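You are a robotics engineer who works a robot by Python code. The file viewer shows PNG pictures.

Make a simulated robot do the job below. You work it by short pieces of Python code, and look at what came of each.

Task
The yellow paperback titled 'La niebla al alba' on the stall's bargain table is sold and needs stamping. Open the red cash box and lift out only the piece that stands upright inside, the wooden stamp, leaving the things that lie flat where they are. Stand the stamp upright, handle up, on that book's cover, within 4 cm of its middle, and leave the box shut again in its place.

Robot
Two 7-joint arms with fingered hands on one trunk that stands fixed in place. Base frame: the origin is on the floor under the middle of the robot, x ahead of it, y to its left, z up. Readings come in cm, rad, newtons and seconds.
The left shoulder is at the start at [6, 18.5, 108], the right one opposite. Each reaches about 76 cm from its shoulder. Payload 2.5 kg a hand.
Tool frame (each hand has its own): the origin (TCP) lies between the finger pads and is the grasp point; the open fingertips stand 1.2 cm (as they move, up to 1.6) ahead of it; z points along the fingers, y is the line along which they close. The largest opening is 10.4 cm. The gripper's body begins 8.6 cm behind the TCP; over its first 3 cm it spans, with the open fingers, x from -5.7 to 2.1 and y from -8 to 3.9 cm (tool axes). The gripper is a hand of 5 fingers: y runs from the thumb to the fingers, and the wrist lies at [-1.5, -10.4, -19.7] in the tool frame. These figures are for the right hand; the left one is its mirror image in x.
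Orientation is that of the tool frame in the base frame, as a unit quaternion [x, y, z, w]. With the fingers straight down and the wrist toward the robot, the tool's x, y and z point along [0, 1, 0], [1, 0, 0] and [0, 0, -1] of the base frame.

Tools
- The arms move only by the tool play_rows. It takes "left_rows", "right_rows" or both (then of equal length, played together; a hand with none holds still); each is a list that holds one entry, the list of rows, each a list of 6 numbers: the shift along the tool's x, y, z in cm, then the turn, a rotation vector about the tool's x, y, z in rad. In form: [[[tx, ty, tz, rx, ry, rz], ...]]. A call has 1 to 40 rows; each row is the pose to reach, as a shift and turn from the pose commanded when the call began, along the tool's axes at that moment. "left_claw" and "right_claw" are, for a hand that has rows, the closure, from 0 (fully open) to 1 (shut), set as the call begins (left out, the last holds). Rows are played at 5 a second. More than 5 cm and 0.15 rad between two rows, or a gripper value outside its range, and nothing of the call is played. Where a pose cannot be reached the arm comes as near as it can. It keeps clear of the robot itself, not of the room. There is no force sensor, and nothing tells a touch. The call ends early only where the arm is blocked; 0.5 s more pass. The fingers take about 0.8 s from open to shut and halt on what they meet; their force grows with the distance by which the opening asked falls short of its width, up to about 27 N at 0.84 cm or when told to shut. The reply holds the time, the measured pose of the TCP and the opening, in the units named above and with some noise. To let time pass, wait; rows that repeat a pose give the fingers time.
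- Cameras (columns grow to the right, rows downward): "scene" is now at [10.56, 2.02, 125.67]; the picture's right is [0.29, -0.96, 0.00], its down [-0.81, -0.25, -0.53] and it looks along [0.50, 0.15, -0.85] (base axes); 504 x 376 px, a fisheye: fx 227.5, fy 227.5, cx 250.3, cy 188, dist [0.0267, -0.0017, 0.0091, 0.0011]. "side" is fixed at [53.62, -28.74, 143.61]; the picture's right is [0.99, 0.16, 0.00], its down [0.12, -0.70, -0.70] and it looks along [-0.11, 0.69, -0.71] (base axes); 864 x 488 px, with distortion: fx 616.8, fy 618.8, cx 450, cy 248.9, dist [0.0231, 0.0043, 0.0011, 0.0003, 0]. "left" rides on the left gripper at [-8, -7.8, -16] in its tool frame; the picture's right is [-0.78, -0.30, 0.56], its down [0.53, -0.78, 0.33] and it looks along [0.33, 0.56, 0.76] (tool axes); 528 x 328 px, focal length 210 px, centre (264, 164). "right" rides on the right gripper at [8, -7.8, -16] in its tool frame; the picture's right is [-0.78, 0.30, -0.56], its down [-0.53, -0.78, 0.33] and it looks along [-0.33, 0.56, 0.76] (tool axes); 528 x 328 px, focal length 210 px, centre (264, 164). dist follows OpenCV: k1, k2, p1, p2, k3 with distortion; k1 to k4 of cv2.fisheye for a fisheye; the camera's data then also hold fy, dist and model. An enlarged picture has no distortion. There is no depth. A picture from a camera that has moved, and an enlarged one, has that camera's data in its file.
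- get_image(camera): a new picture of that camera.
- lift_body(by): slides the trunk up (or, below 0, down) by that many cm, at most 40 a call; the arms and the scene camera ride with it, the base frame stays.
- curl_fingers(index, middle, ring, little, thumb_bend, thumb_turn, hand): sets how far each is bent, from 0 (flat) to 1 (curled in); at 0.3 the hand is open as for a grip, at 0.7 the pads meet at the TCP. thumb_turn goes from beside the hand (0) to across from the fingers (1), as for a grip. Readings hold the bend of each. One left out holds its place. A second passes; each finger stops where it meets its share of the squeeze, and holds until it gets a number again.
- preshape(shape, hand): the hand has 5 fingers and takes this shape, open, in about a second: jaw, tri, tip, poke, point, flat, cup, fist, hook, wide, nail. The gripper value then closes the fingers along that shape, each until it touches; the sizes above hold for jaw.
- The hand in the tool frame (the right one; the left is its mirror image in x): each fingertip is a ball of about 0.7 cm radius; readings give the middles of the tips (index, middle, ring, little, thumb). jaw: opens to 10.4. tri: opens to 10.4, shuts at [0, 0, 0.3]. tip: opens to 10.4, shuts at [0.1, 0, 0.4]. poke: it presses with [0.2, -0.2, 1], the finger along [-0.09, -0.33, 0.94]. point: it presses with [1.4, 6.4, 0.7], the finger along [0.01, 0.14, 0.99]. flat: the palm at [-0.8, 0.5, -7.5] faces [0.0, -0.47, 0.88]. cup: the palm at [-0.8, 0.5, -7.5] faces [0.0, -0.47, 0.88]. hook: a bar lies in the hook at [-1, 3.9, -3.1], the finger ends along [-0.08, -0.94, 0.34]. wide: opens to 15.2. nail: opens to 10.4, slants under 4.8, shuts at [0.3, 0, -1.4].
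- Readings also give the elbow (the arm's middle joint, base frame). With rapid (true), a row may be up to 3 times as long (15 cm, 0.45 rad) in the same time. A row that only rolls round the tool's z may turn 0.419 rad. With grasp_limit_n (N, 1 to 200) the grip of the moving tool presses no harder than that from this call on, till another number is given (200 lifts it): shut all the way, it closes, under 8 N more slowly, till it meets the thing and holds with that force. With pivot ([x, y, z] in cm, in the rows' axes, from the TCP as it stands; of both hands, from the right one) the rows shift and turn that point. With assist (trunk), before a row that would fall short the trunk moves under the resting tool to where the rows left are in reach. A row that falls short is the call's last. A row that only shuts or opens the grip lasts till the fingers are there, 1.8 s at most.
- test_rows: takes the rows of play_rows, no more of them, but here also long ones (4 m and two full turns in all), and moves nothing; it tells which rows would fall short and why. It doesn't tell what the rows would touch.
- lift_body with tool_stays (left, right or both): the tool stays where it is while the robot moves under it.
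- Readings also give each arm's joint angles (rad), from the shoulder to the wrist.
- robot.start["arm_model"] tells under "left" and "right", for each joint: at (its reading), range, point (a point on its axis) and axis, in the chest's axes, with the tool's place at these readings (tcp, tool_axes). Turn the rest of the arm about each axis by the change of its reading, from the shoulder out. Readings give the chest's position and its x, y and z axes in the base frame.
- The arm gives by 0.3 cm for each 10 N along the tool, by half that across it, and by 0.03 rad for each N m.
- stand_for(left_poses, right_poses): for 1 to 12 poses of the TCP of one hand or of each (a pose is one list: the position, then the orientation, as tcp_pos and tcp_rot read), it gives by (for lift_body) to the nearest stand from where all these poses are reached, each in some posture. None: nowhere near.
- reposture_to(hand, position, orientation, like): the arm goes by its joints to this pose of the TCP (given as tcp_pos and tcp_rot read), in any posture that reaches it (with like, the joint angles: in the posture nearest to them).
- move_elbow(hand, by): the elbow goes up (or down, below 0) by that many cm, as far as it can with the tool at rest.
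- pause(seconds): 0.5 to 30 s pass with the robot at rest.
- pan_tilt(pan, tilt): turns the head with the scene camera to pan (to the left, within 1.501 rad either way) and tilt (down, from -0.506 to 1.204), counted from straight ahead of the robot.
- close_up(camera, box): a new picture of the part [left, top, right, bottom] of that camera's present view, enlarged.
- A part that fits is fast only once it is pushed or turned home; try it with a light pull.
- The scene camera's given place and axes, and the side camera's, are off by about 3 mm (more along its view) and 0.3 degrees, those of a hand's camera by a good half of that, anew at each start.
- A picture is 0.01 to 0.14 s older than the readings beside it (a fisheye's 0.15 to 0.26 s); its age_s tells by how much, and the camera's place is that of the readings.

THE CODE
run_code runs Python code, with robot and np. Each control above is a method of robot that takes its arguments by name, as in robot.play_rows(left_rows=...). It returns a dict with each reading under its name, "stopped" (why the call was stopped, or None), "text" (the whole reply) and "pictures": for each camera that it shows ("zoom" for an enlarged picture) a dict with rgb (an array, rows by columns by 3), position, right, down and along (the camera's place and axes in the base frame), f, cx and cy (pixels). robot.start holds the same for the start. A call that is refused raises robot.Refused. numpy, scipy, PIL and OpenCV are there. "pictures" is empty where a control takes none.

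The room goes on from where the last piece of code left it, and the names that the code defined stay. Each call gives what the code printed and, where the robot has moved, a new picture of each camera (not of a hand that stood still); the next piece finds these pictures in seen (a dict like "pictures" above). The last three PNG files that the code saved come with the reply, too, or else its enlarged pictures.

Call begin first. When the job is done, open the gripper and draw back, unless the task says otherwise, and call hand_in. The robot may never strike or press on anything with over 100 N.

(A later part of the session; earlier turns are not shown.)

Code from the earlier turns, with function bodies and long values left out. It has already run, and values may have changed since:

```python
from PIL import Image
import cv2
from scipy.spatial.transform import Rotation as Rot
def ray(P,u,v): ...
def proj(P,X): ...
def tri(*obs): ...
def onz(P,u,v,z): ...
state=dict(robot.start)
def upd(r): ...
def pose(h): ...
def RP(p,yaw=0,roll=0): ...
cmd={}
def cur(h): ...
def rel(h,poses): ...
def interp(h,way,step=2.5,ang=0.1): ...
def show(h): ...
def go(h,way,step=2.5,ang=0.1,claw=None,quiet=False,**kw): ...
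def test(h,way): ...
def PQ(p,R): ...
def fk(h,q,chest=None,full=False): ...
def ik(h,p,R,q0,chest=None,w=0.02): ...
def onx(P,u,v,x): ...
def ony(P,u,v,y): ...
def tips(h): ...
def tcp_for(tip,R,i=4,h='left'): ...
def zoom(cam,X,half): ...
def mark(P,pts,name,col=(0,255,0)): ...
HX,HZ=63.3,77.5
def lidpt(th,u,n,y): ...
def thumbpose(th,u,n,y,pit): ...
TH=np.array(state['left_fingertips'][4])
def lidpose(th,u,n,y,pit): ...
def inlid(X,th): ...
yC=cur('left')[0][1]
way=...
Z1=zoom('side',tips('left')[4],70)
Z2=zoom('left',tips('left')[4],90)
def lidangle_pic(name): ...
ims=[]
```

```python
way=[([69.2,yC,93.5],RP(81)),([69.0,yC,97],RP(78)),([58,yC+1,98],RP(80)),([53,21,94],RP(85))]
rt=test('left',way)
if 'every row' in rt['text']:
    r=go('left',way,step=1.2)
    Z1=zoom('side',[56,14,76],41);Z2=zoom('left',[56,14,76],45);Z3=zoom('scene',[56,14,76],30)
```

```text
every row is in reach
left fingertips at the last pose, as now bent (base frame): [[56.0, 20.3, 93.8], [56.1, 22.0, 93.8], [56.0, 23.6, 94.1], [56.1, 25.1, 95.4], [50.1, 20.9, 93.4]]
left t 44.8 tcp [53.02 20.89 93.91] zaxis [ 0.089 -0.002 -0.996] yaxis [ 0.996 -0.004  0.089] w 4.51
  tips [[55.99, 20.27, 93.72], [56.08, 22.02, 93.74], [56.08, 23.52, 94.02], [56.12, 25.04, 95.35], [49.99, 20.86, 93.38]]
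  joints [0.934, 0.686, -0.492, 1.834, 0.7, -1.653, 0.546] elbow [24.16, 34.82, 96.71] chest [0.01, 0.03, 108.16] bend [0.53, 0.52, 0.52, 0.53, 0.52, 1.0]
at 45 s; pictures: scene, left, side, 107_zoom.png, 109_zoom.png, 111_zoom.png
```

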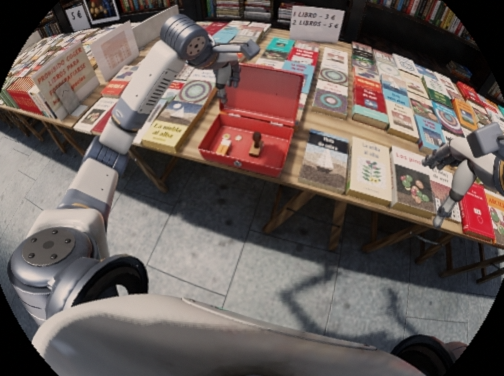

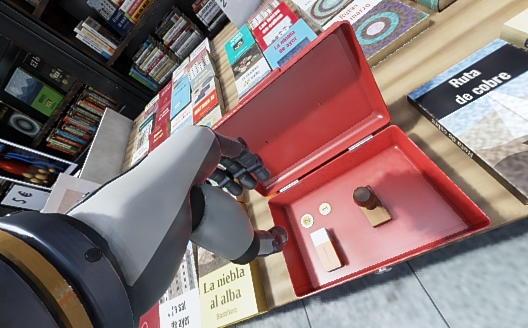

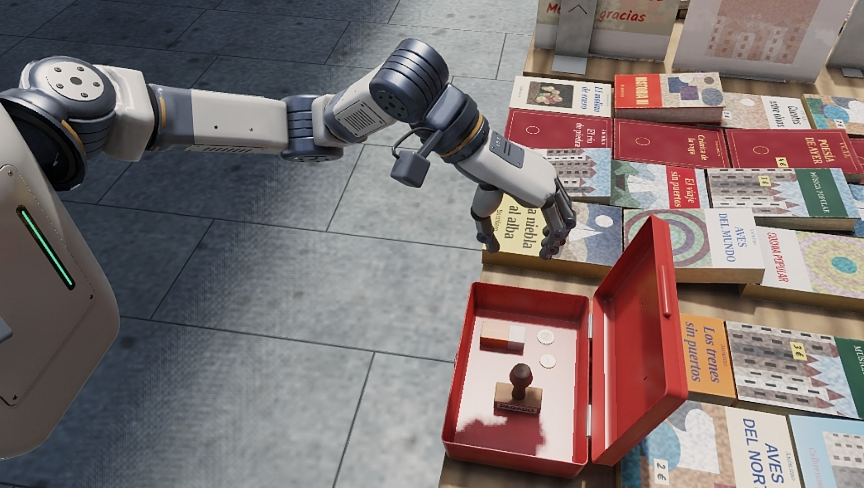

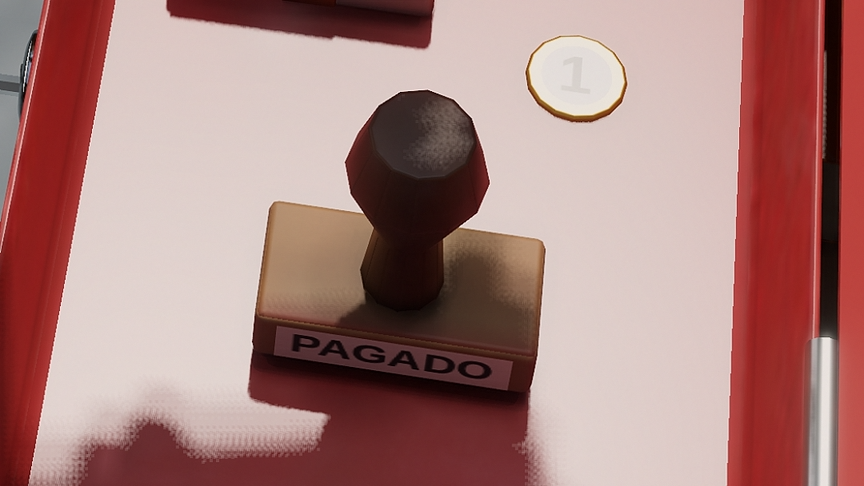

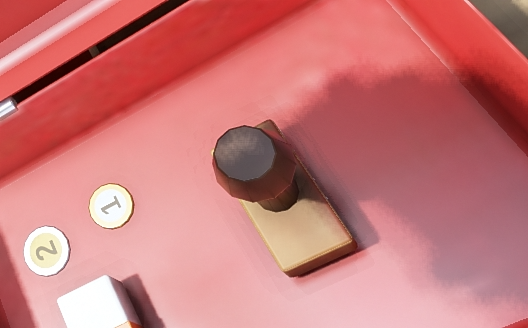

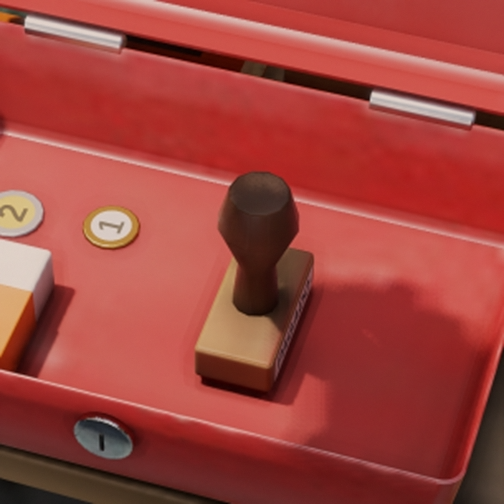

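```python
print('top',tri((Z1,423,134),(Z2,245,153),(Z3,259,193)))
print('top (side,left)',tri((Z1,423,134),(Z2,245,153)),'side,scene',tri((Z1,423,134),(Z3,259,193)),'left,scene',tri((Z2,245,153),(Z3,259,193)))
print('base FL',tri((Z1,273,203),(Z2,286,273),(Z3,197,349)))
print('base FR',tri((Z1,257,315),(Z2,354,241),(Z3,270,367)))
print('base BR',tri((Z1,536,354),(Z2,271,121),(Z3,313,255)))
print('coin1',tri((Z1,577,77),(Z2,111,205),(Z3,111,226)))
c,_=tri((Z1,423,134),(Z3,259,193))
print('knob widest',ony(Z1,346,166,c[1]),ony(Z1,489,181,c[1]),onx(Z3,218,222,c[0]),onx(Z3,299,225,c[0]))
print('top width',ony(Z1,371,130,c[1]),ony(Z1,476,138,c[1]))
print('neck',ony(Z1,373,230,c[1]),ony(Z1,444,240,c[1]),ony(Z1,361,270,c[1]),ony(Z1,444,280,c[1]))
print('bottom',onx(Z3,202,382,53),onx(Z3,270,395,53))
INSIDE0=robot.close_up(camera='side',box=[430,270,610,480])['pictures']['zoom']
```

```text
top (array([55.4 , 14.02, 80.07]), [0.04, 0.2, 0.2])
top (side,left) (array([55.42, 14.21, 79.81]), [0.05, 0.05]) side,scene (array([55.35, 13.83, 80.24]), [0.04, 0.04]) left,scene (array([55.47, 14.04, 79.99]), [0.2, 0.2])
base FL (array([52.46, 15.41, 74.6 ]), [0.02, 0.23, 0.21])
base FR (array([52.46, 12.62, 74.57]), [0.04, 0.22, 0.22])
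base BR (array([58.3 , 12.63, 74.53]), [0.04, 0.23, 0.26])
coin1 (array([58.94, 20.96, 72.94]), [0.06, 0.2, 0.16])
knob widest [53.9  13.83 78.78] [56.82 13.83 78.97] [55.35 15.28 78.35] [55.35 12.31 79.1 ]
top width [54.32 13.83 80.2 ] [56.42 13.83 80.43]
neck [54.62 13.83 76.55] [56.11 13.83 76.55] [54.49 13.83 74.94] [56.24 13.83 75.02]
bottom [53.   15.16 72.2 ] [53.   12.48 72.4 ]
at 45 s; pictures: 113_zoom.png
```

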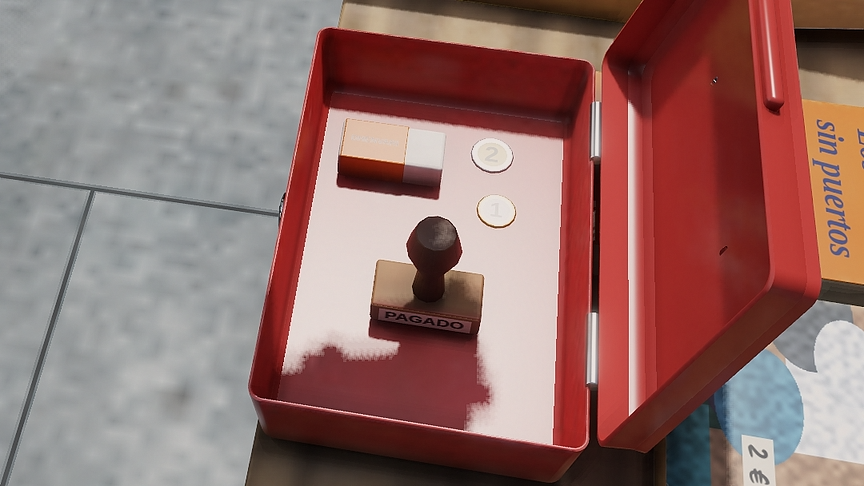

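```python
r=upd(robot.preshape(shape='tri',hand='left'));print(state['left_fingertips'],state['left_width'])
for cl in (0.75,0.45):
    r=go('left',[cur('left')]*5,claw=cl,quiet=True);print(cl,state['left_fingertips'],state['left_width'])
for yaw in (0,15,30):
    print(yaw)
    test('left',[([55.2,14,88],RP(88)),([55.2,14,78.5],RP(88)),([55.2,14,89],RP(88)),([55,30,89],RP(88,yaw/2)),([58.2,44.9,86],RP(88,yaw)),([58.2,44.9,81],RP(88,yaw))])
```

```text
[[-0.76, 5.75, 0.27], [0.86, 5.86, 0.34], [2.46, -0.72, -5.3], [3.72, -0.87, -5.49], [-0.1, -5.88, 0.22]] 10.23
0.75 [[-0.9, 1.99, 0.42], [0.87, 2.01, 0.39], [2.46, -0.69, -5.46], [3.64, -0.79, -6.2], [0.03, -2.12, 0.27]] 2.6
0.45 [[-0.88, 3.61, 0.35], [0.9, 3.59, 0.4], [2.46, -0.69, -5.46], [3.64, -0.79, -6.2], [0.06, -3.67, 0.31]] 5.54
0
every row is in reach
left fingertips at the last pose, as now bent (base frame): [[61.8, 43.9, 80.6], [61.9, 45.7, 80.7], [57.4, 47.3, 86.4], [57.3, 48.4, 87.0], [54.6, 44.8, 80.5]]
15
every row is in reach
left fingertips at the last pose, as now bent (base frame): [[61.9, 44.8, 80.6], [61.5, 46.6, 80.7], [56.8, 47.0, 86.4], [56.4, 48.0, 87.0], [54.7, 43.8, 80.5]]
30
every row is in reach
left fingertips at the last pose, as now bent (base frame): [[61.8, 45.7, 80.7], [61.0, 47.3, 80.7], [56.3, 46.5, 86.4], [55.6, 47.4, 87.0], [55.1, 42.9, 80.5]]
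at 50 s; pictures: scene, left, side
```

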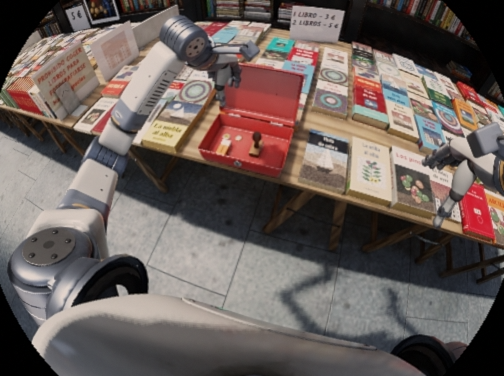

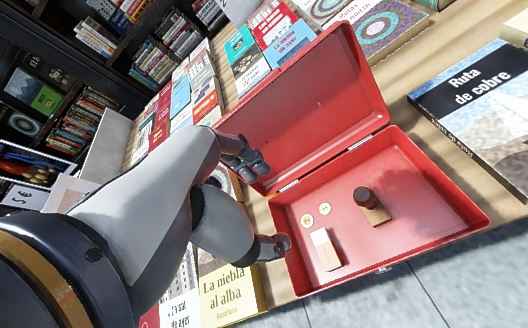

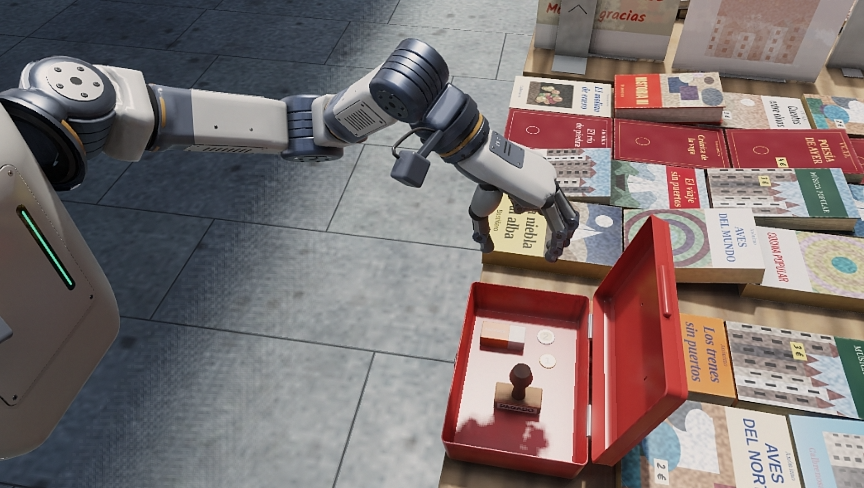

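```python
r=go('left',[([55.1,14.1,89],RP(90)),([55.1,14.1,82.5],RP(90))],step=1.5)
Z1=zoom('side',[55.4,14,80],45);Z2=zoom('left',[55.4,14,79],50);Z3=zoom('scene',[55.4,14,79],30)
pts=list(tips('left')[[0,1,4]])+[[55.4,14.0,80.05]]
mark(Z1,pts,'z1.png');mark(Z2,pts,'z2.png');mark(Z3,pts,'z3.png')
```

```text
left t 52.4 tcp [55.01 13.97 82.33] zaxis [-0.007 -0.001 -1.   ] yaxis [ 1.    -0.003 -0.007] w 5.54
  tips [[58.61, 13.08, 81.96], [58.6, 14.86, 81.9], [54.37, 16.44, 87.79], [54.27, 17.62, 88.53], [51.34, 14.04, 82.05]]
  joints [0.845, 0.496, -0.709, 1.632, 0.511, -1.475, 0.646] elbow [25.3, 30.17, 92.8] chest [-0.05, 0.06, 107.94] bend [0.48, 0.48, 0.95, 0.96, 0.5, 1.0]
at 52 s; pictures: scene, left, side, z1.png, z2.png, z3.png
```

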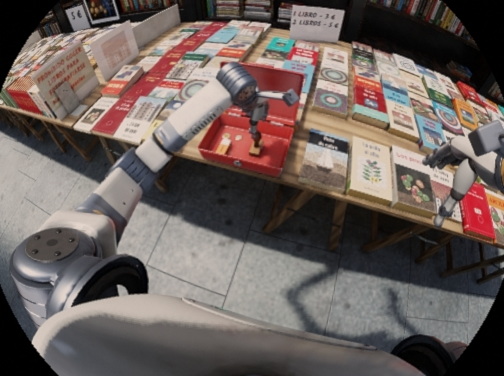

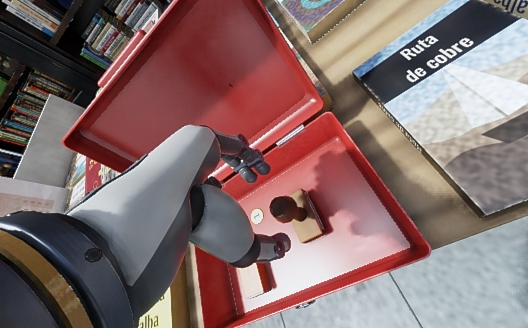

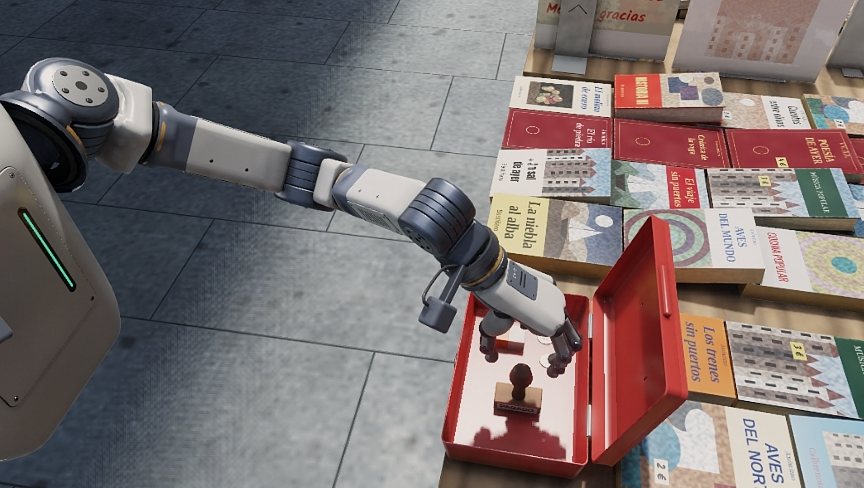

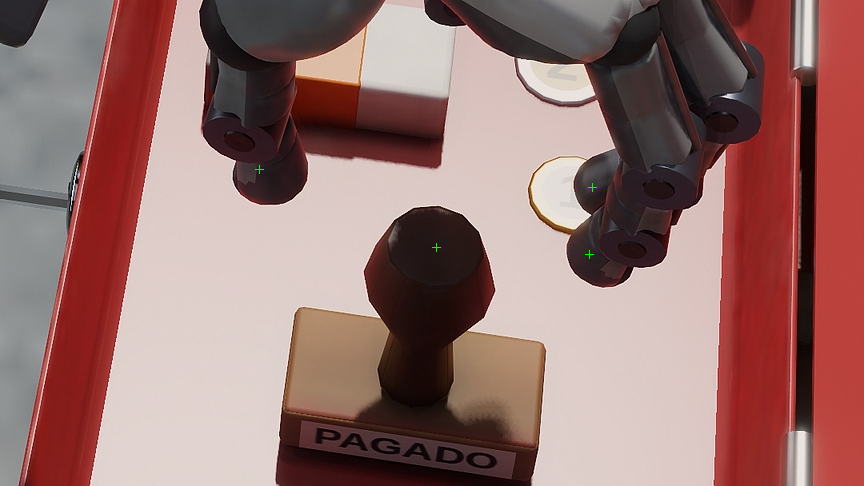

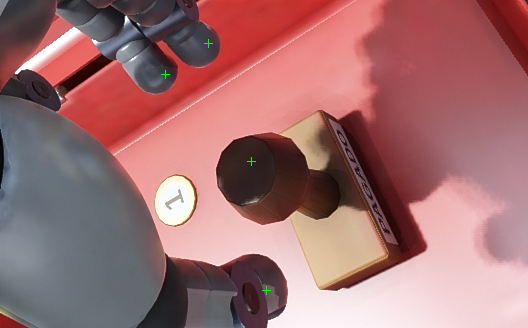

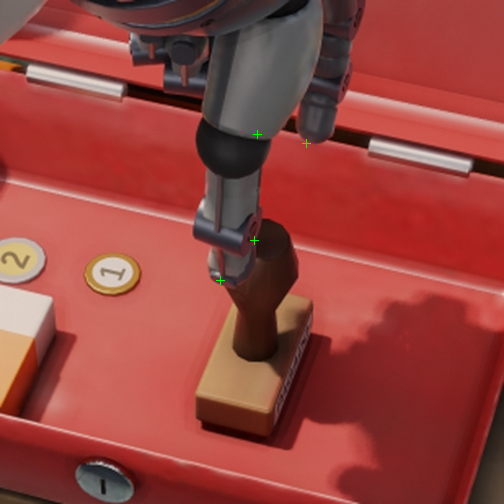

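```python
T=tips('left')
ti=tri((Z1,600,254),(Z2,197,44));tm=tri((Z1,604,182),(Z2,152,71));tt=tri((Z1,270,169),(Z2,259,283));tk=tri((Z1,435,246),(Z2,246,167))
print(ti,T[0]);print(tm,T[1]);print(tt,T[4]);print(tk)
off=np.mean([ti[0]-T[0],tm[0]-T[1],tt[0]-T[4]],0);print(off,'knob top in robot frame',tk[0]-off)
ti=tri((Z1,600,254),(Z3,316,124));tt=tri((Z1,270,169),(Z3,231,262));tk2=tri((Z1,435,246),(Z3,260,243))
off2=np.mean([ti[0]-T[0],tt[0]-T[4]],0);print(off2,tk2[0]-off2)
```

```text
(array([58.92, 13.42, 81.71]), [0.13, 0.13]) [58.61493442 13.07928279 81.95573978]
(array([58.88, 15.12, 81.97]), [0.11, 0.11]) [58.59960768 14.85926035 81.90334703]
(array([51.58, 14.21, 81.89]), [0.03, 0.03]) [51.33808294 14.03996443 82.0458696 ]
(array([55.42, 14.3 , 79.73]), [0.07, 0.07])
[ 0.27579166  0.25716414 -0.11165214] knob top in robot frame [55.14420834 14.04283586 79.84165214]
[ 0.24349132 -0.33962361  0.64419531] [55.09650868 14.15962361 79.49580469]
at 52 s; pictures: none, as the robot has not moved
```

```python
r=go('left',[([55.12,14.2,78.55],RP(90))],step=0.8)
r=go('left',[cur('left')]*4,claw=0.62)
r=go('left',[cur('left')]*10,claw=1.0,grasp_limit_n=7)
print(state['left_fingertips'])
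Z1=zoom('side',[55.4,14,78],45);Z2=zoom('left',[55.4,14,77],50)
```

```text
left t 53.8 tcp [54.88 13.99 78.4 ] zaxis [-0.007 -0.001 -1.   ] yaxis [ 1.    -0.003 -0.007] w 5.54
  tips [[58.48, 13.1, 78.03], [58.47, 14.88, 77.97], [54.24, 16.46, 83.86], [54.14, 17.64, 84.6], [51.21, 14.06, 78.12]]
  joints [0.773, 0.492, -0.728, 1.588, 0.464, -1.37, 0.649] elbow [23.94, 29.84, 91.54] chest [-0.05, 0.06, 107.94] bend [0.48, 0.48, 0.95, 0.96, 0.5, 1.0]
left t 55.3 tcp [54.87 14.03 78.42] zaxis [-0.006 -0.003 -1.   ] yaxis [ 1.    -0.003 -0.006] w 3.83
  tips [[57.47, 13.28, 77.98], [57.53, 14.89, 77.96], [54.22, 16.51, 83.88], [54.16, 17.65, 84.64], [52.06, 14.05, 78.13]]
  joints [0.773, 0.492, -0.728, 1.59, 0.464, -1.372, 0.651] elbow [23.94, 29.84, 91.54] chest [-0.05, 0.06, 107.94] bend [0.55, 0.55, 0.95, 0.96, 0.55, 1.0]
left t 58.3 tcp [54.87 14.03 78.41] zaxis [-0.006 -0.003 -1.   ] yaxis [ 1.    -0.003 -0.006] w 1.6
  tips [[56.25, 13.07, 78.13], [56.21, 15.01, 78.09], [54.54, 16.53, 84.99], [54.43, 17.75, 85.44], [53.56, 14.01, 78.27]]
  joints [0.771, 0.492, -0.728, 1.588, 0.464, -1.37, 0.651] elbow [23.94, 29.84, 91.54] chest [-0.05, 0.06, 107.94] bend [0.66, 0.67, 1.0, 1.0, 0.64, 1.0]
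[[-0.96, 1.38, 0.27], [0.98, 1.34, 0.31], [2.48, -0.37, -6.59], [3.7, -0.49, -7.04], [-0.02, -1.31, 0.15]]
at 58 s; pictures: scene, left, side, 133_zoom.png, 135_zoom.png
```

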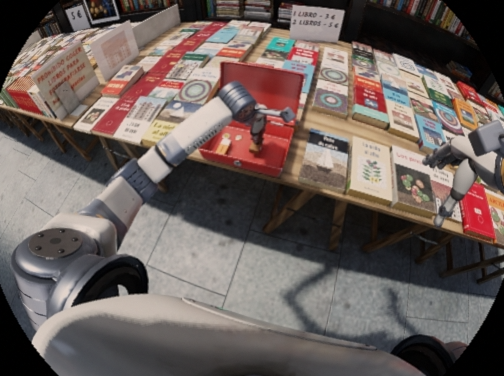

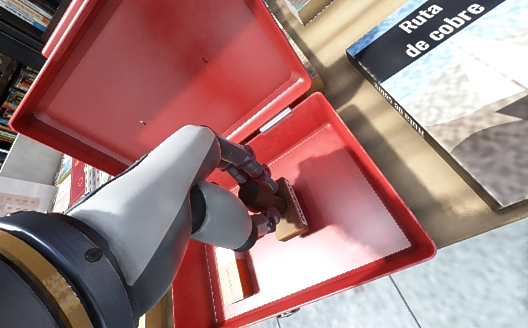

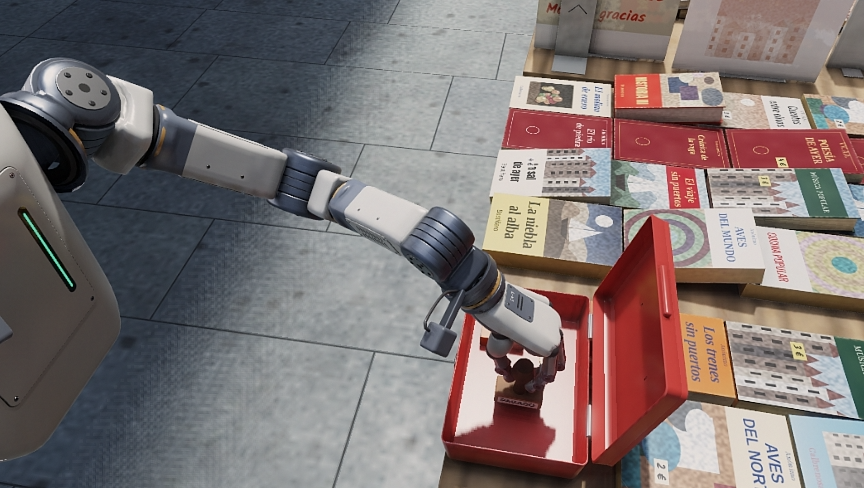

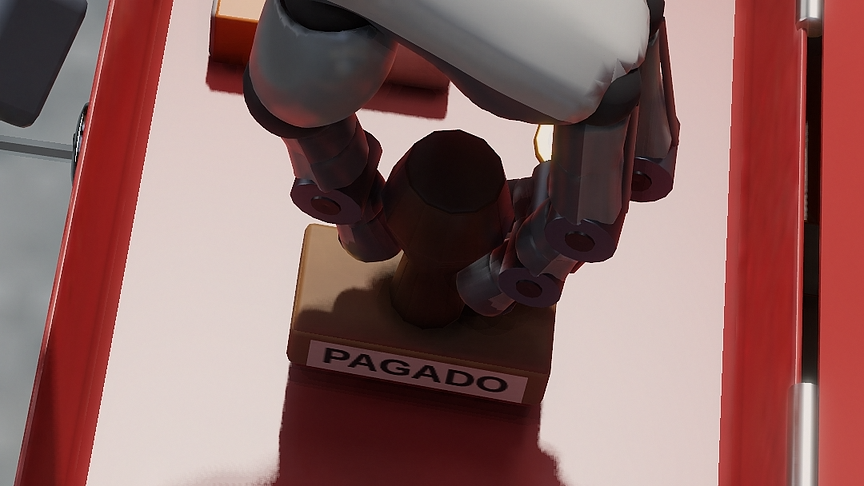

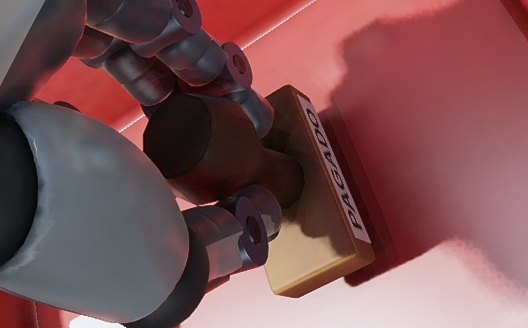

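```python
p,R=cur('left')
r=go('left',[(p+[0,0,2],R)],step=0.5,quiet=True)
r=go('left',[(p+[0,0,10],R)],step=1.0)
print(state['left_fingertips'])
X=pose('left')[0]+[0.3,0,-1.5]
Z1=zoom('side',X,50);Z2=zoom('left',X,50);Z3=zoom('scene',X,30)
```

```text
left t 61.5 tcp [55.1  14.03 88.64] zaxis [-0.006 -0.003 -1.   ] yaxis [ 1.    -0.004 -0.006] w 1.09
  tips [[56.3, 13.08, 88.27], [56.15, 14.94, 88.29], [54.78, 16.53, 95.22], [54.67, 17.75, 95.67], [53.77, 14.09, 88.29]]
  joints [0.983, 0.489, -0.677, 1.653, 0.59, -1.621, 0.63] elbow [27.48, 30.12, 95.89] chest [-0.05, 0.06, 107.93] bend [0.66, 0.69, 1.0, 1.0, 0.66, 1.0]
[[-0.94, 1.21, 0.37], [0.92, 1.05, 0.34], [2.48, -0.37, -6.59], [3.7, -0.49, -7.04], [0.06, -1.33, 0.36]]
at 62 s; pictures: scene, left, side, 140_zoom.png, 142_zoom.png, 144_zoom.png
```

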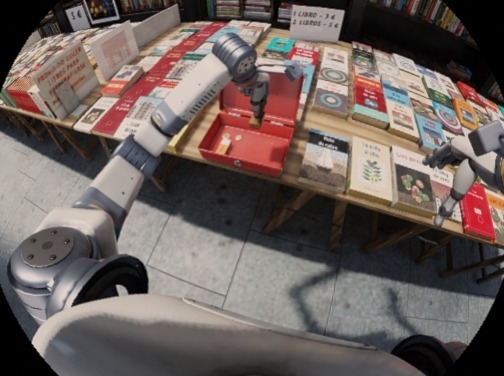

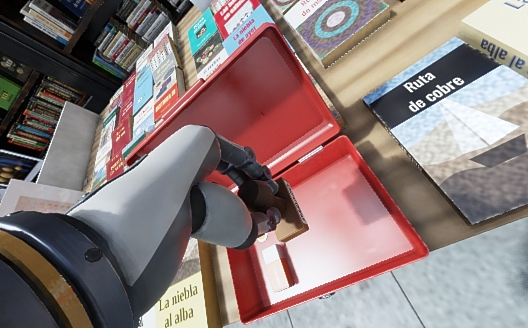

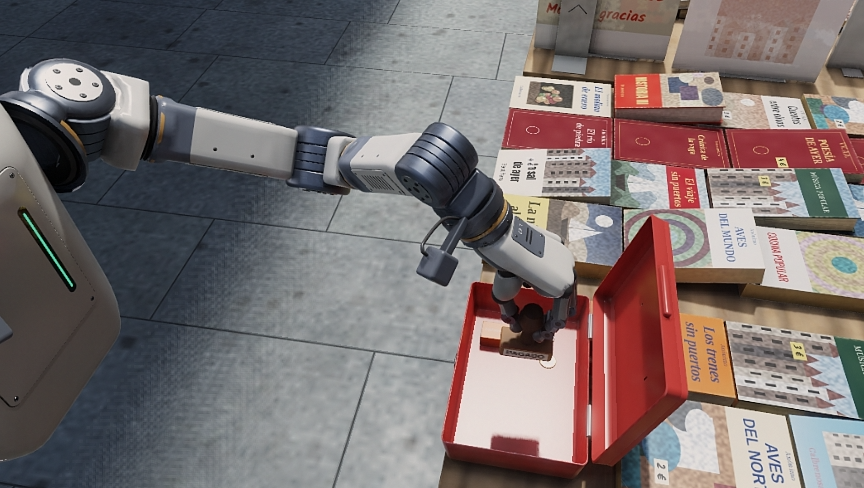

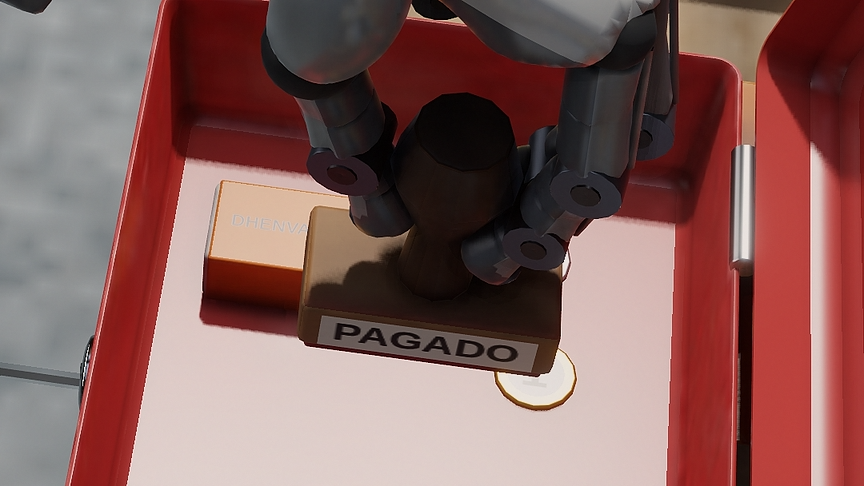

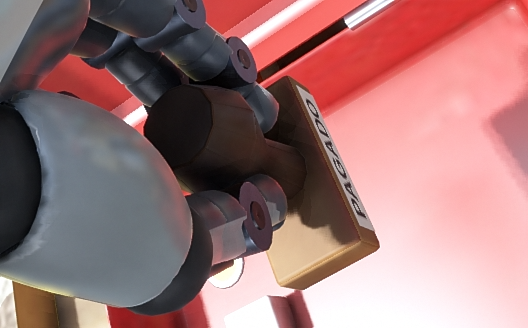

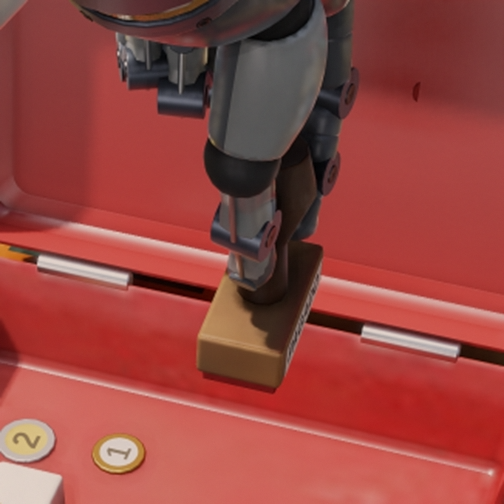

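```python
FL=tri((Z1,313,208),(Z2,279,284));FR=tri((Z1,300,309),(Z2,361,238));BR=tri((Z1,560,340),(Z2,285,77));KT=tri((Z1,463,131),(Z2,178,125))
print(FL,FR,BR,KT)
cb=(FL[0]+BR[0])/2;ax=KT[0]-cb;print(cb,ax,np.linalg.norm(ax),np.degrees(np.arctan2(ax[:2],ax[2])))
n=np.cross(BR[0]-FR[0],FL[0]-FR[0]);print(n/np.linalg.norm(n))
FL2=tri((Z1,313,208),(Z3,198,338));FR2=tri((Z1,300,309),(Z3,280,354));BR2=tri((Z1,560,340),(Z3,322,248));print(FL2,FR2,BR2)
n=np.cross(BR2[0]-FR2[0],FL2[0]-FR2[0]);print(n/np.linalg.norm(n))
print(pose('left')[0])
```

```text
(array([52.44, 15.52, 86.1 ]), [0.01, 0.01]) (array([52.48, 12.58, 86.13]), [0.05, 0.05]) (array([58.46, 13.01, 85.64]), [0.0, 0.0]) (array([55.58, 13.99, 91.5 ]), [0.02, 0.02])
[55.45  14.265 85.87 ] [ 0.13  -0.275  5.63 ] 5.638211152484443 [ 1.32275808 -2.79641676]
[0.0808559  0.0112701  0.99666208]
(array([52.42, 15.23, 86.36]), [0.07, 0.07]) (array([52.44, 12.36, 86.35]), [0.02, 0.02]) (array([58.38, 12.57, 86.06]), [0.12, 0.12])
[ 0.04887396 -0.00313955  0.99880002]
[55.1  14.03 88.64]
at 62 s; pictures: none, as the robot has not moved
```

```python
way=[([55,20,89.5],RP(89,2)),([55,37,89],RP(88,10)),([58.2,44.8,86],RP(87.5,12)),([58.2,44.8,82.2],RP(87.5,12))]
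rt=test('left',way)
if 'every row' in rt['text']:
    r=go('left',way,step=1.5)
    print(state['left_fingertips'])
    X=pose('left')[0]+[0.3,0,-3]
    Z1=zoom('side',X,50);Z2=zoom('left',X,70);Z3=zoom('scene',X,30)
```

```text
every row is in reach
left fingertips at the last pose, as now bent (base frame): [[59.6, 44.0, 81.8], [59.1, 45.8, 81.9], [57.1, 47.0, 88.7], [56.7, 48.1, 89.2], [57.0, 44.4, 81.8]]
left t 67.0 tcp [58.44 44.67 82.2 ] zaxis [ 0.043  0.006 -0.999] yaxis [0.979 0.2   0.044] w 0.02
  tips [[59.11, 43.92, 81.78], [58.65, 45.76, 81.85], [57.02, 46.98, 87.65], [56.6, 47.99, 88.35], [57.84, 44.52, 81.93]]
  joints [0.887, 0.808, -0.387, 0.981, 0.815, -1.094, 0.014] elbow [21.92, 37.64, 97.43] chest [-0.05, 0.06, 107.94] bend [0.68, 0.7, 0.95, 0.96, 0.7, 1.0]
[[-0.87, 0.49, 0.44], [1.03, 0.41, 0.37], [2.53, -0.69, -5.49], [3.6, -0.87, -6.2], [-0.03, -0.63, 0.24]]
at 68 s; pictures: scene, left, side, 149_zoom.png, 151_zoom.png, 153_zoom.png
```

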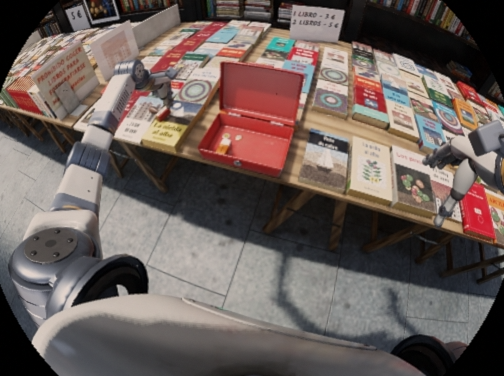

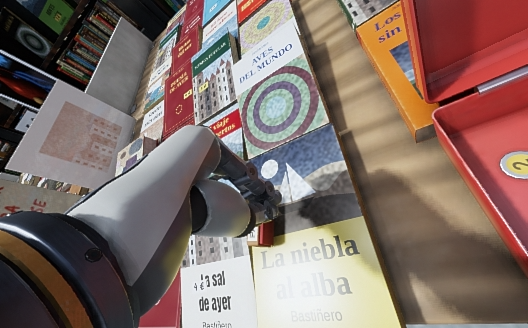

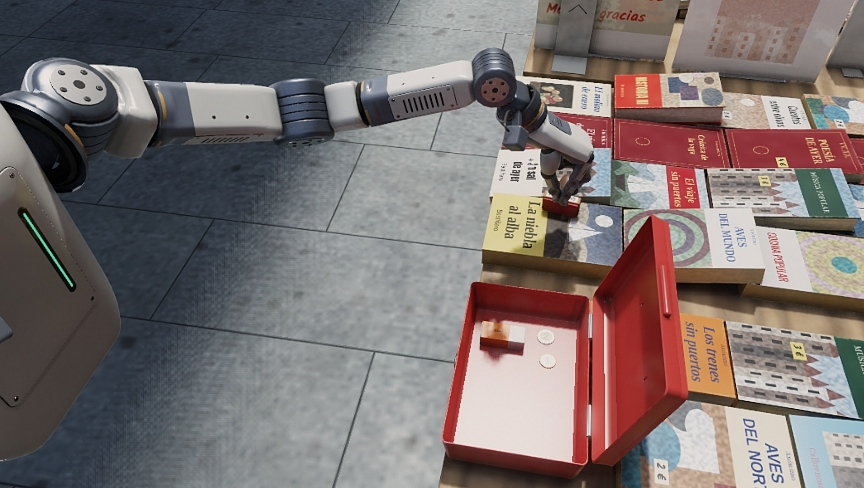

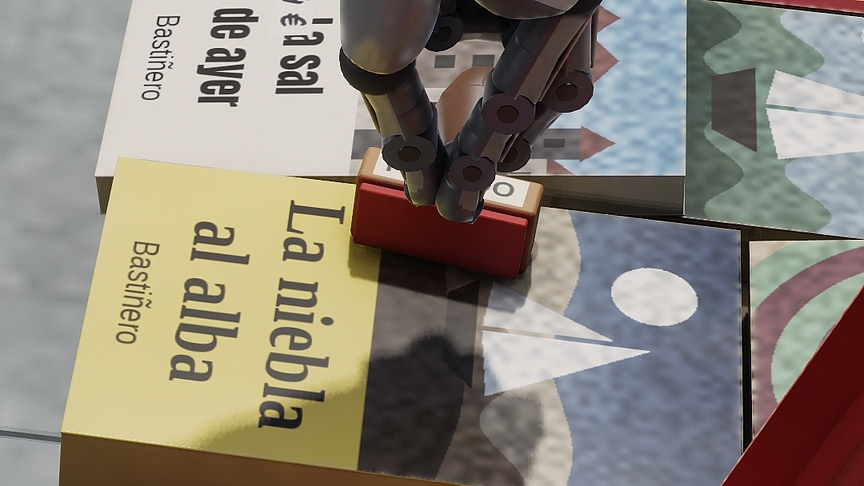

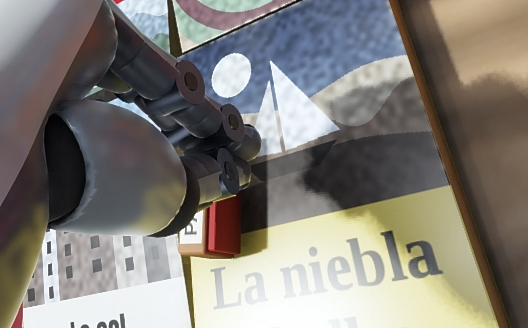

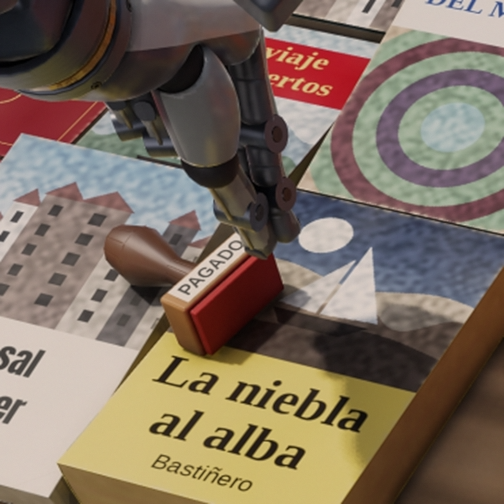

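```python
r=go('left',[([56,44,88],RP(85,12)),([49,49,90],RP(80,10))],step=1.5)
X=[57.5,53,77]
Z1=zoom('side',X,41);Z2=zoom('left',X,50);Z3=zoom('scene',X,25)
```

```text
left t 72.8 tcp [48.97 48.88 90.04] zaxis [ 0.172  0.027 -0.985] yaxis [0.97  0.167 0.174] w 0.02
  tips [[49.25, 48.12, 89.7], [49.21, 49.87, 89.64], [47.01, 51.06, 95.74], [46.56, 52.17, 96.38], [48.42, 48.89, 89.65]]
  joints [0.314, 1.269, -0.007, 1.491, 1.168, -1.04, 0.108] elbow [10.37, 44.39, 100.82] chest [-0.06, 0.06, 107.99] bend [0.7, 0.71, 0.97, 0.98, 0.7, 1.0]
at 74 s; pictures: scene, left, side, 157_zoom.png, 159_zoom.png, 161_zoom.png
```

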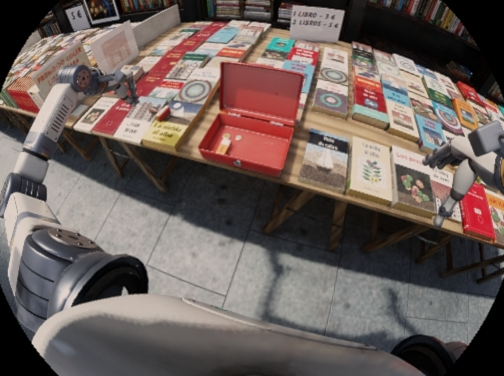

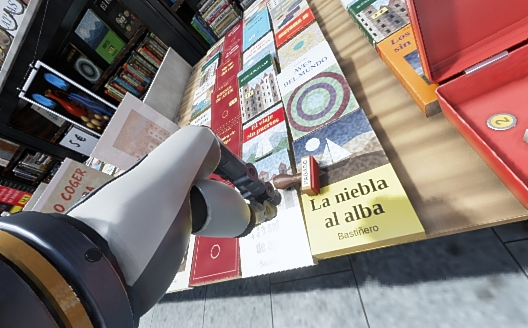

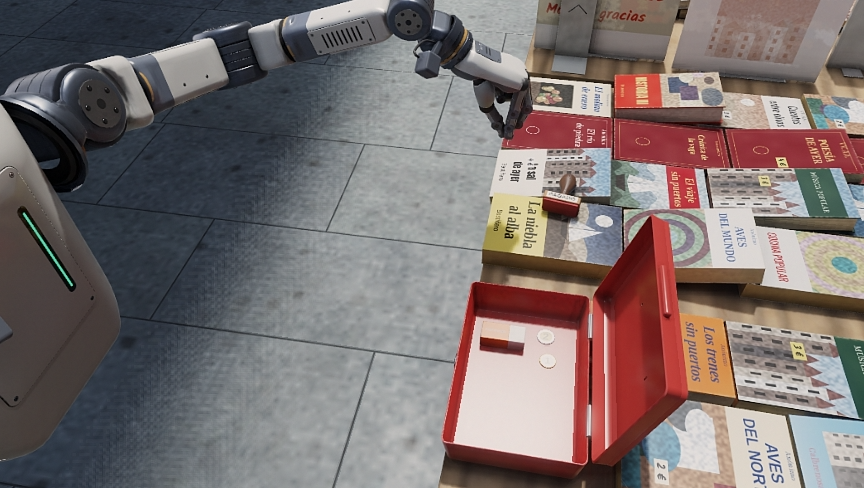

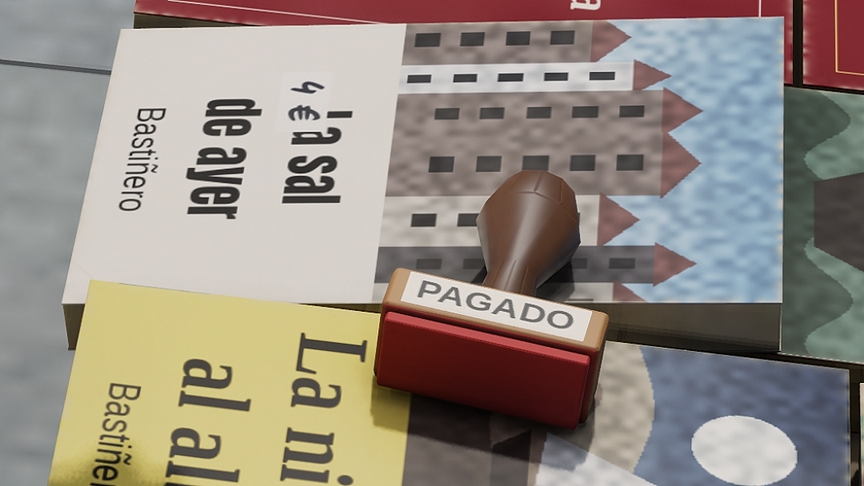

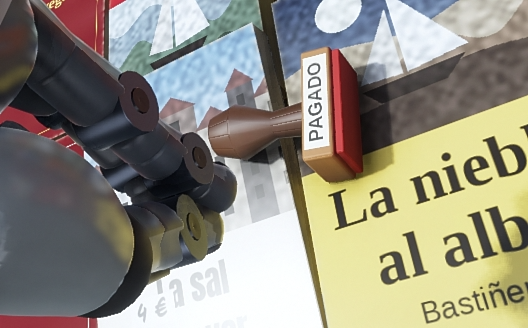

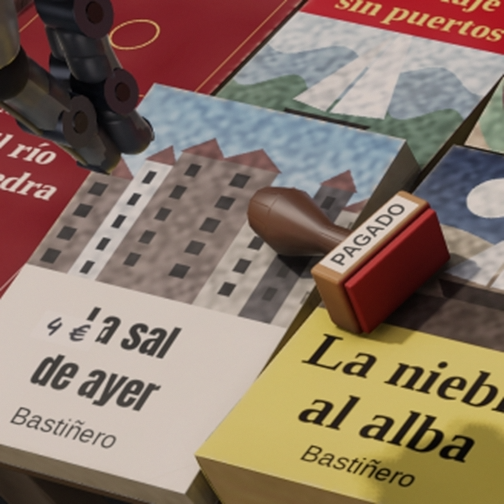

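```python
lab=[tri((Z1,411,272),(Z2,304,150),(Z3,323,262)),tri((Z1,401,300),(Z2,329,146),(Z3,340,274)),tri((Z1,592,310),(Z2,302,58),(Z3,401,192)),tri((Z1,584,340),(Z2,326,53),(Z3,416,205))]
for l in lab: print(l)
lab2=[tri((Z1,411,272),(Z2,304,150)),tri((Z1,401,300),(Z2,329,146)),tri((Z1,592,310),(Z2,302,58)),tri((Z1,584,340),(Z2,326,53))]
for l in lab2: print(l)
print('rubber near-bottom',tri((Z1,378,383),(Z2,362,172),(Z3,365,332)),'far-bottom',tri((Z1,577,426),(Z3,447,255)),'near top',tri((Z1,386,320),(Z2,342,153),(Z3,352,291)))
print('knob',tri((Z1,529,222),(Z2,232,133),(Z3,279,218)))
print('neck',tri((Z1,513,277),(Z2,282,122),(Z3,328,238)))
print('white book corners',tri((Z1,783,17),(Z3,155,84)),tri((Z1,782,303),(Z3,405,139)),tri((Z1,404,25),(Z3,24,265)))
print('yellow corner',tri((Z1,90,280),(Z3,197,455)))
```

```text
(array([56.87, 50.03, 78.52]), [0.13, 0.37, 0.43])
(array([56.63, 48.98, 78.37]), [0.09, 0.26, 0.29])
(array([61.83, 49.12, 78.6 ]), [0.16, 0.38, 0.47])
(array([61.59, 48.09, 78.39]), [0.09, 0.22, 0.27])
(array([56.81, 50.43, 78.17]), [0.06, 0.06])
(array([56.59, 49.24, 78.1 ]), [0.02, 0.02])
(array([61.75, 49.49, 78.32]), [0.08, 0.08])
(array([61.55, 48.29, 78.19]), [0.03, 0.03])
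rubber near-bottom (array([56.33, 48.7 , 75.59]), [0.11, 0.24, 0.27]) far-bottom (array([61.68, 47.2 , 76.08]), [0.04, 0.04]) near top (array([56.32, 48.56, 77.89]), [0.1, 0.3, 0.37])
knob (array([60.11, 54.4 , 77.35]), [0.22, 0.26, 0.27])
neck (array([59.63, 51.63, 77.34]), [0.01, 0.21, 0.21])
white book corners (array([67.24, 65.1 , 77.39]), [0.04, 0.04]) (array([67.  , 51.74, 77.38]), [0.05, 0.05]) (array([56.07, 65.52, 75.49]), [0.07, 0.07])
yellow corner (array([47.9 , 51.35, 75.8 ]), [0.03, 0.03])
at 74 s; pictures: none, as the robot has not moved
```

```python
print('white far right',tri((Z1,782,303),(Z2,255,24)),tri((Z3,405,139),(Z2,255,24)))
print('white far left',tri((Z1,783,17),(Z2,118,76)))
print('yellow far left',tri((Z1,850,370),(Z3,455,146)))
print('white text B',tri((Z1,152,114),(Z3,17,416)),'4',tri((Z1,305,88),(Z3,54,326)))
print('yellow L', tri((Z1,302,343),(Z2,338,226),(Z3,306,362)))
W1=robot.close_up(camera='left',box=[230,120,350,290])['pictures']['zoom']
W2=robot.close_up(camera='scene',box=[110,85,200,160])['pictures']['zoom']
```

```text
white far right (array([67.14, 52.63, 76.57]), [0.01, 0.01]) (array([67.67, 52.67, 76.44]), [0.32, 0.32])
white far left (array([66.57, 61.56, 79.22]), [0.54, 0.54])
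yellow far left (array([69.1 , 50.91, 75.84]), [0.03, 0.03])
white text B (array([48.75, 61.45, 74.23]), [0.07, 0.07]) 4 (array([53.28, 62.21, 75.19]), [0.05, 0.05])
yellow L (array([54.19, 50.49, 75.28]), [0.2, 0.27, 0.29])
at 76 s; pictures: 163_zoom.png, 164_zoom.png
```

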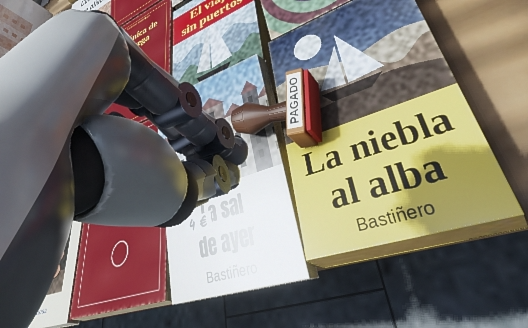

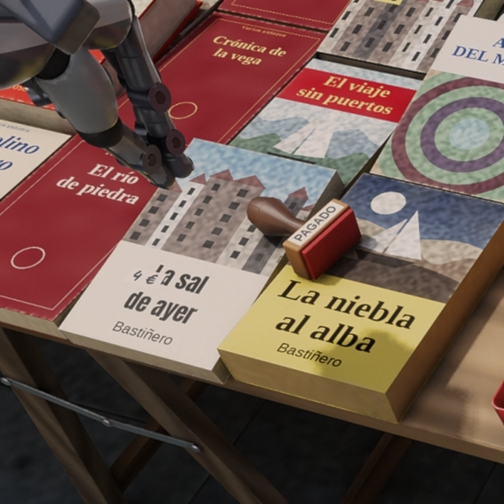

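```python
r=upd(robot.lift_body(by=-10,tool_stays='left'));cmd.clear();print(r['stopped']);show('left');show('right')
r=upd(robot.preshape(shape='tip',hand='left'));print(state['left_fingertips'],state['left_width'])
for cl in (0.45,0.2):
    r=go('left',[cur('left')]*5,claw=cl,quiet=True,grasp_limit_n=8);print(cl,state['left_fingertips'],state['left_width'])
def RA(a,yaw,p=90):
    # a>0: hand comes from the knob (left) side
    return Rot.from_euler('z',yaw,degrees=True)*Rot.from_euler('x',-a,degrees=True)*RP(p)
print(RA(30,0).apply([0,0,1]))
for a in (-10,-15,-20,-25):
    print(a);test('left',[([58.5,48,84],RA(a,-10)),([59,49.2,76.8],RA(a,-10))])
Z1=zoom('side',pose('left')[0]+[0,0,4],60)
```

```text
None
left t 80.2 tcp [48.99 48.87 90.02] zaxis [ 0.168  0.026 -0.986] yaxis [0.97  0.172 0.17 ] w 0.02
  tips [[49.42, 48.09, 89.72], [49.22, 49.86, 89.62], [47.04, 51.05, 95.72], [46.59, 52.17, 96.37], [48.59, 48.95, 89.65]]
  joints [0.834, 1.251, -0.192, 1.421, 1.148, -1.36, 0.063] elbow [13.8, 44.27, 93.32] chest [0.06, 0.03, 97.97] bend [0.7, 0.71, 0.97, 0.98, 0.7, 1.0]
right t 80.2 tcp [ 33.98 -22.01  90.23] zaxis [ 0.001 -0.001 -1.   ] yaxis [ 1.    -0.001  0.001] w 10.37
  tips [[39.77, -21.45, 89.96], [39.9, -23.13, 89.79], [39.93, -24.83, 90.26], [39.67, -26.32, 92.12], [28.07, -21.97, 89.97]]
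  joints [1.955, 1.405, -1.347, 2.443, -1.627, 1.58, -2.107] elbow [11.72, -44.98, 100.78] chest [0.06, 0.03, 97.97] bend [0.3, 0.3, 0.3, 0.3, 0.3, 0.97]
[[-0.1, 5.57, 0.25], [0.87, -0.55, -4.5], [2.5, -0.63, -5.62], [3.77, -0.72, -6.26], [-0.01, -5.63, 0.25]] 9.69
0.45 [[-0.01, 3.59, 0.48], [0.9, -0.37, -4.69], [2.48, -0.79, -5.5], [3.63, -0.84, -6.22], [-0.02, -3.62, 0.32]] 5.69
0.2 [[0.03, 4.85, 0.39], [0.9, -0.37, -4.69], [2.48, -0.79, -5.5], [3.63, -0.84, -6.22], [-0.03, -5.0, 0.32]] 8.34
[ 5.55111512e-17 -5.00000000e-01 -8.66025404e-01]
-10
every row is in reach
left fingertips at the last pose, as now bent (base frame): [[63.8, 48.5, 76.4], [58.7, 49.4, 81.5], [58.7, 50.8, 82.6], [58.7, 51.8, 83.5], [54.2, 50.2, 76.5]]
-15
every row is in reach
left fingertips at the last pose, as now bent (base frame): [[63.8, 48.5, 76.4], [58.6, 49.0, 81.5], [58.6, 50.3, 82.7], [58.6, 51.2, 83.7], [54.2, 50.2, 76.5]]
-20
every row is in reach
left fingertips at the last pose, as now bent (base frame): [[63.8, 48.5, 76.4], [58.5, 48.6, 81.5], [58.5, 49.8, 82.8], [58.5, 50.6, 83.8], [54.2, 50.2, 76.5]]
-25
every row is in reach
left fingertips at the last pose, as now bent (base frame): [[63.8, 48.6, 76.4], [58.5, 48.2, 81.4], [58.4, 49.3, 82.8], [58.4, 50.0, 83.9], [54.2, 50.3, 76.5]]
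at 85 s; pictures: scene, right, left, side, 174_zoom.png
```

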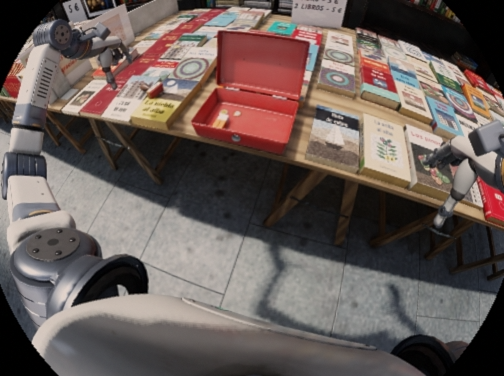

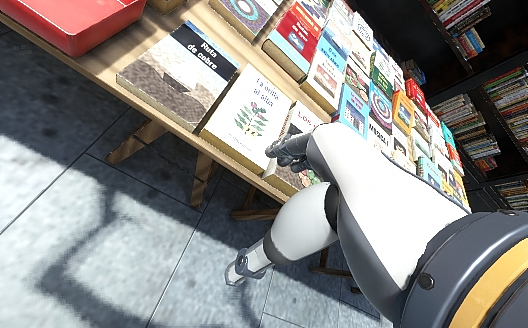

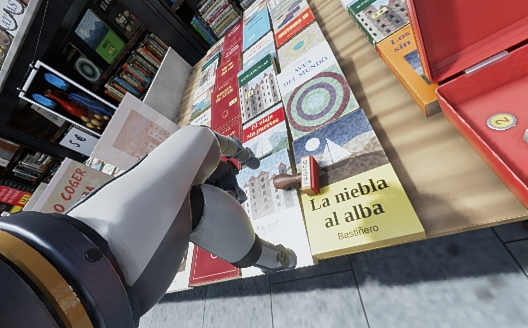

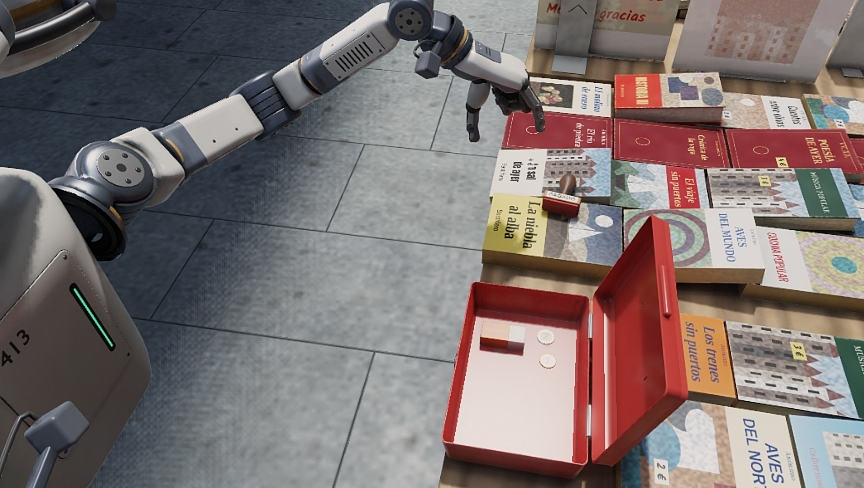

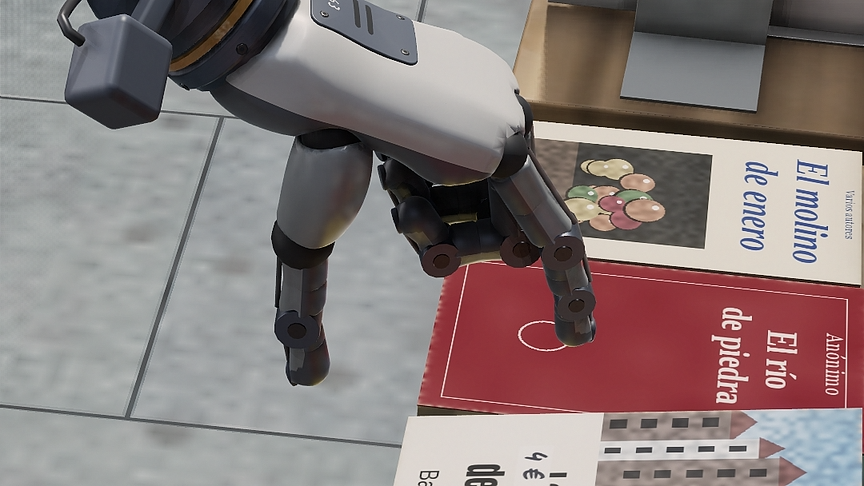

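```python
def ontool(P,u,v,xt,h='left',off=np.array([0.28,0.1,0.0])):
    p,R=pose(h);o,d=ray(P,u,v);o=R.inv().apply(o-off-p);d=R.inv().apply(d)
    return (o+d*(xt-o[0])/d[0]).round(2)
print('thumb tip',ontool(Z1,307,365,0),'index tip',ontool(Z1,573,326,0))
print('thumb IP',ontool(Z1,297,331,-0.9),'index DIP',ontool(Z1,577,305,-1.0),'index PIP',ontool(Z1,563,253,-1.2))
print('mid DIP',ontool(Z1,441,261,0),'mid PIP',ontool(Z1,521,252,0),'mid tip',ontool(Z1,415,208,0.9))
print('cam',ontool(Z1,120,70,-8.5))
Z3=zoom('scene',pose('left')[0]+[0,0,3],30)
Z2=robot.close_up(camera='left',box=[170,110,330,290])['pictures']['zoom']
```

```text
thumb tip [ 0.   -4.86  0.29] index tip [0.   4.99 0.31]
thumb IP [-0.9  -4.95 -1.88] index DIP [-1.    5.13 -1.27] index PIP [-1.2   4.77 -3.66]
mid DIP [ 0.    0.51 -3.3 ] mid PIP [-0.    3.37 -3.17] mid tip [ 0.9  -0.17 -5.06]
cam [ -8.5   -8.34 -17.21]
at 85 s; pictures: 177_zoom.png, 178_zoom.png
```

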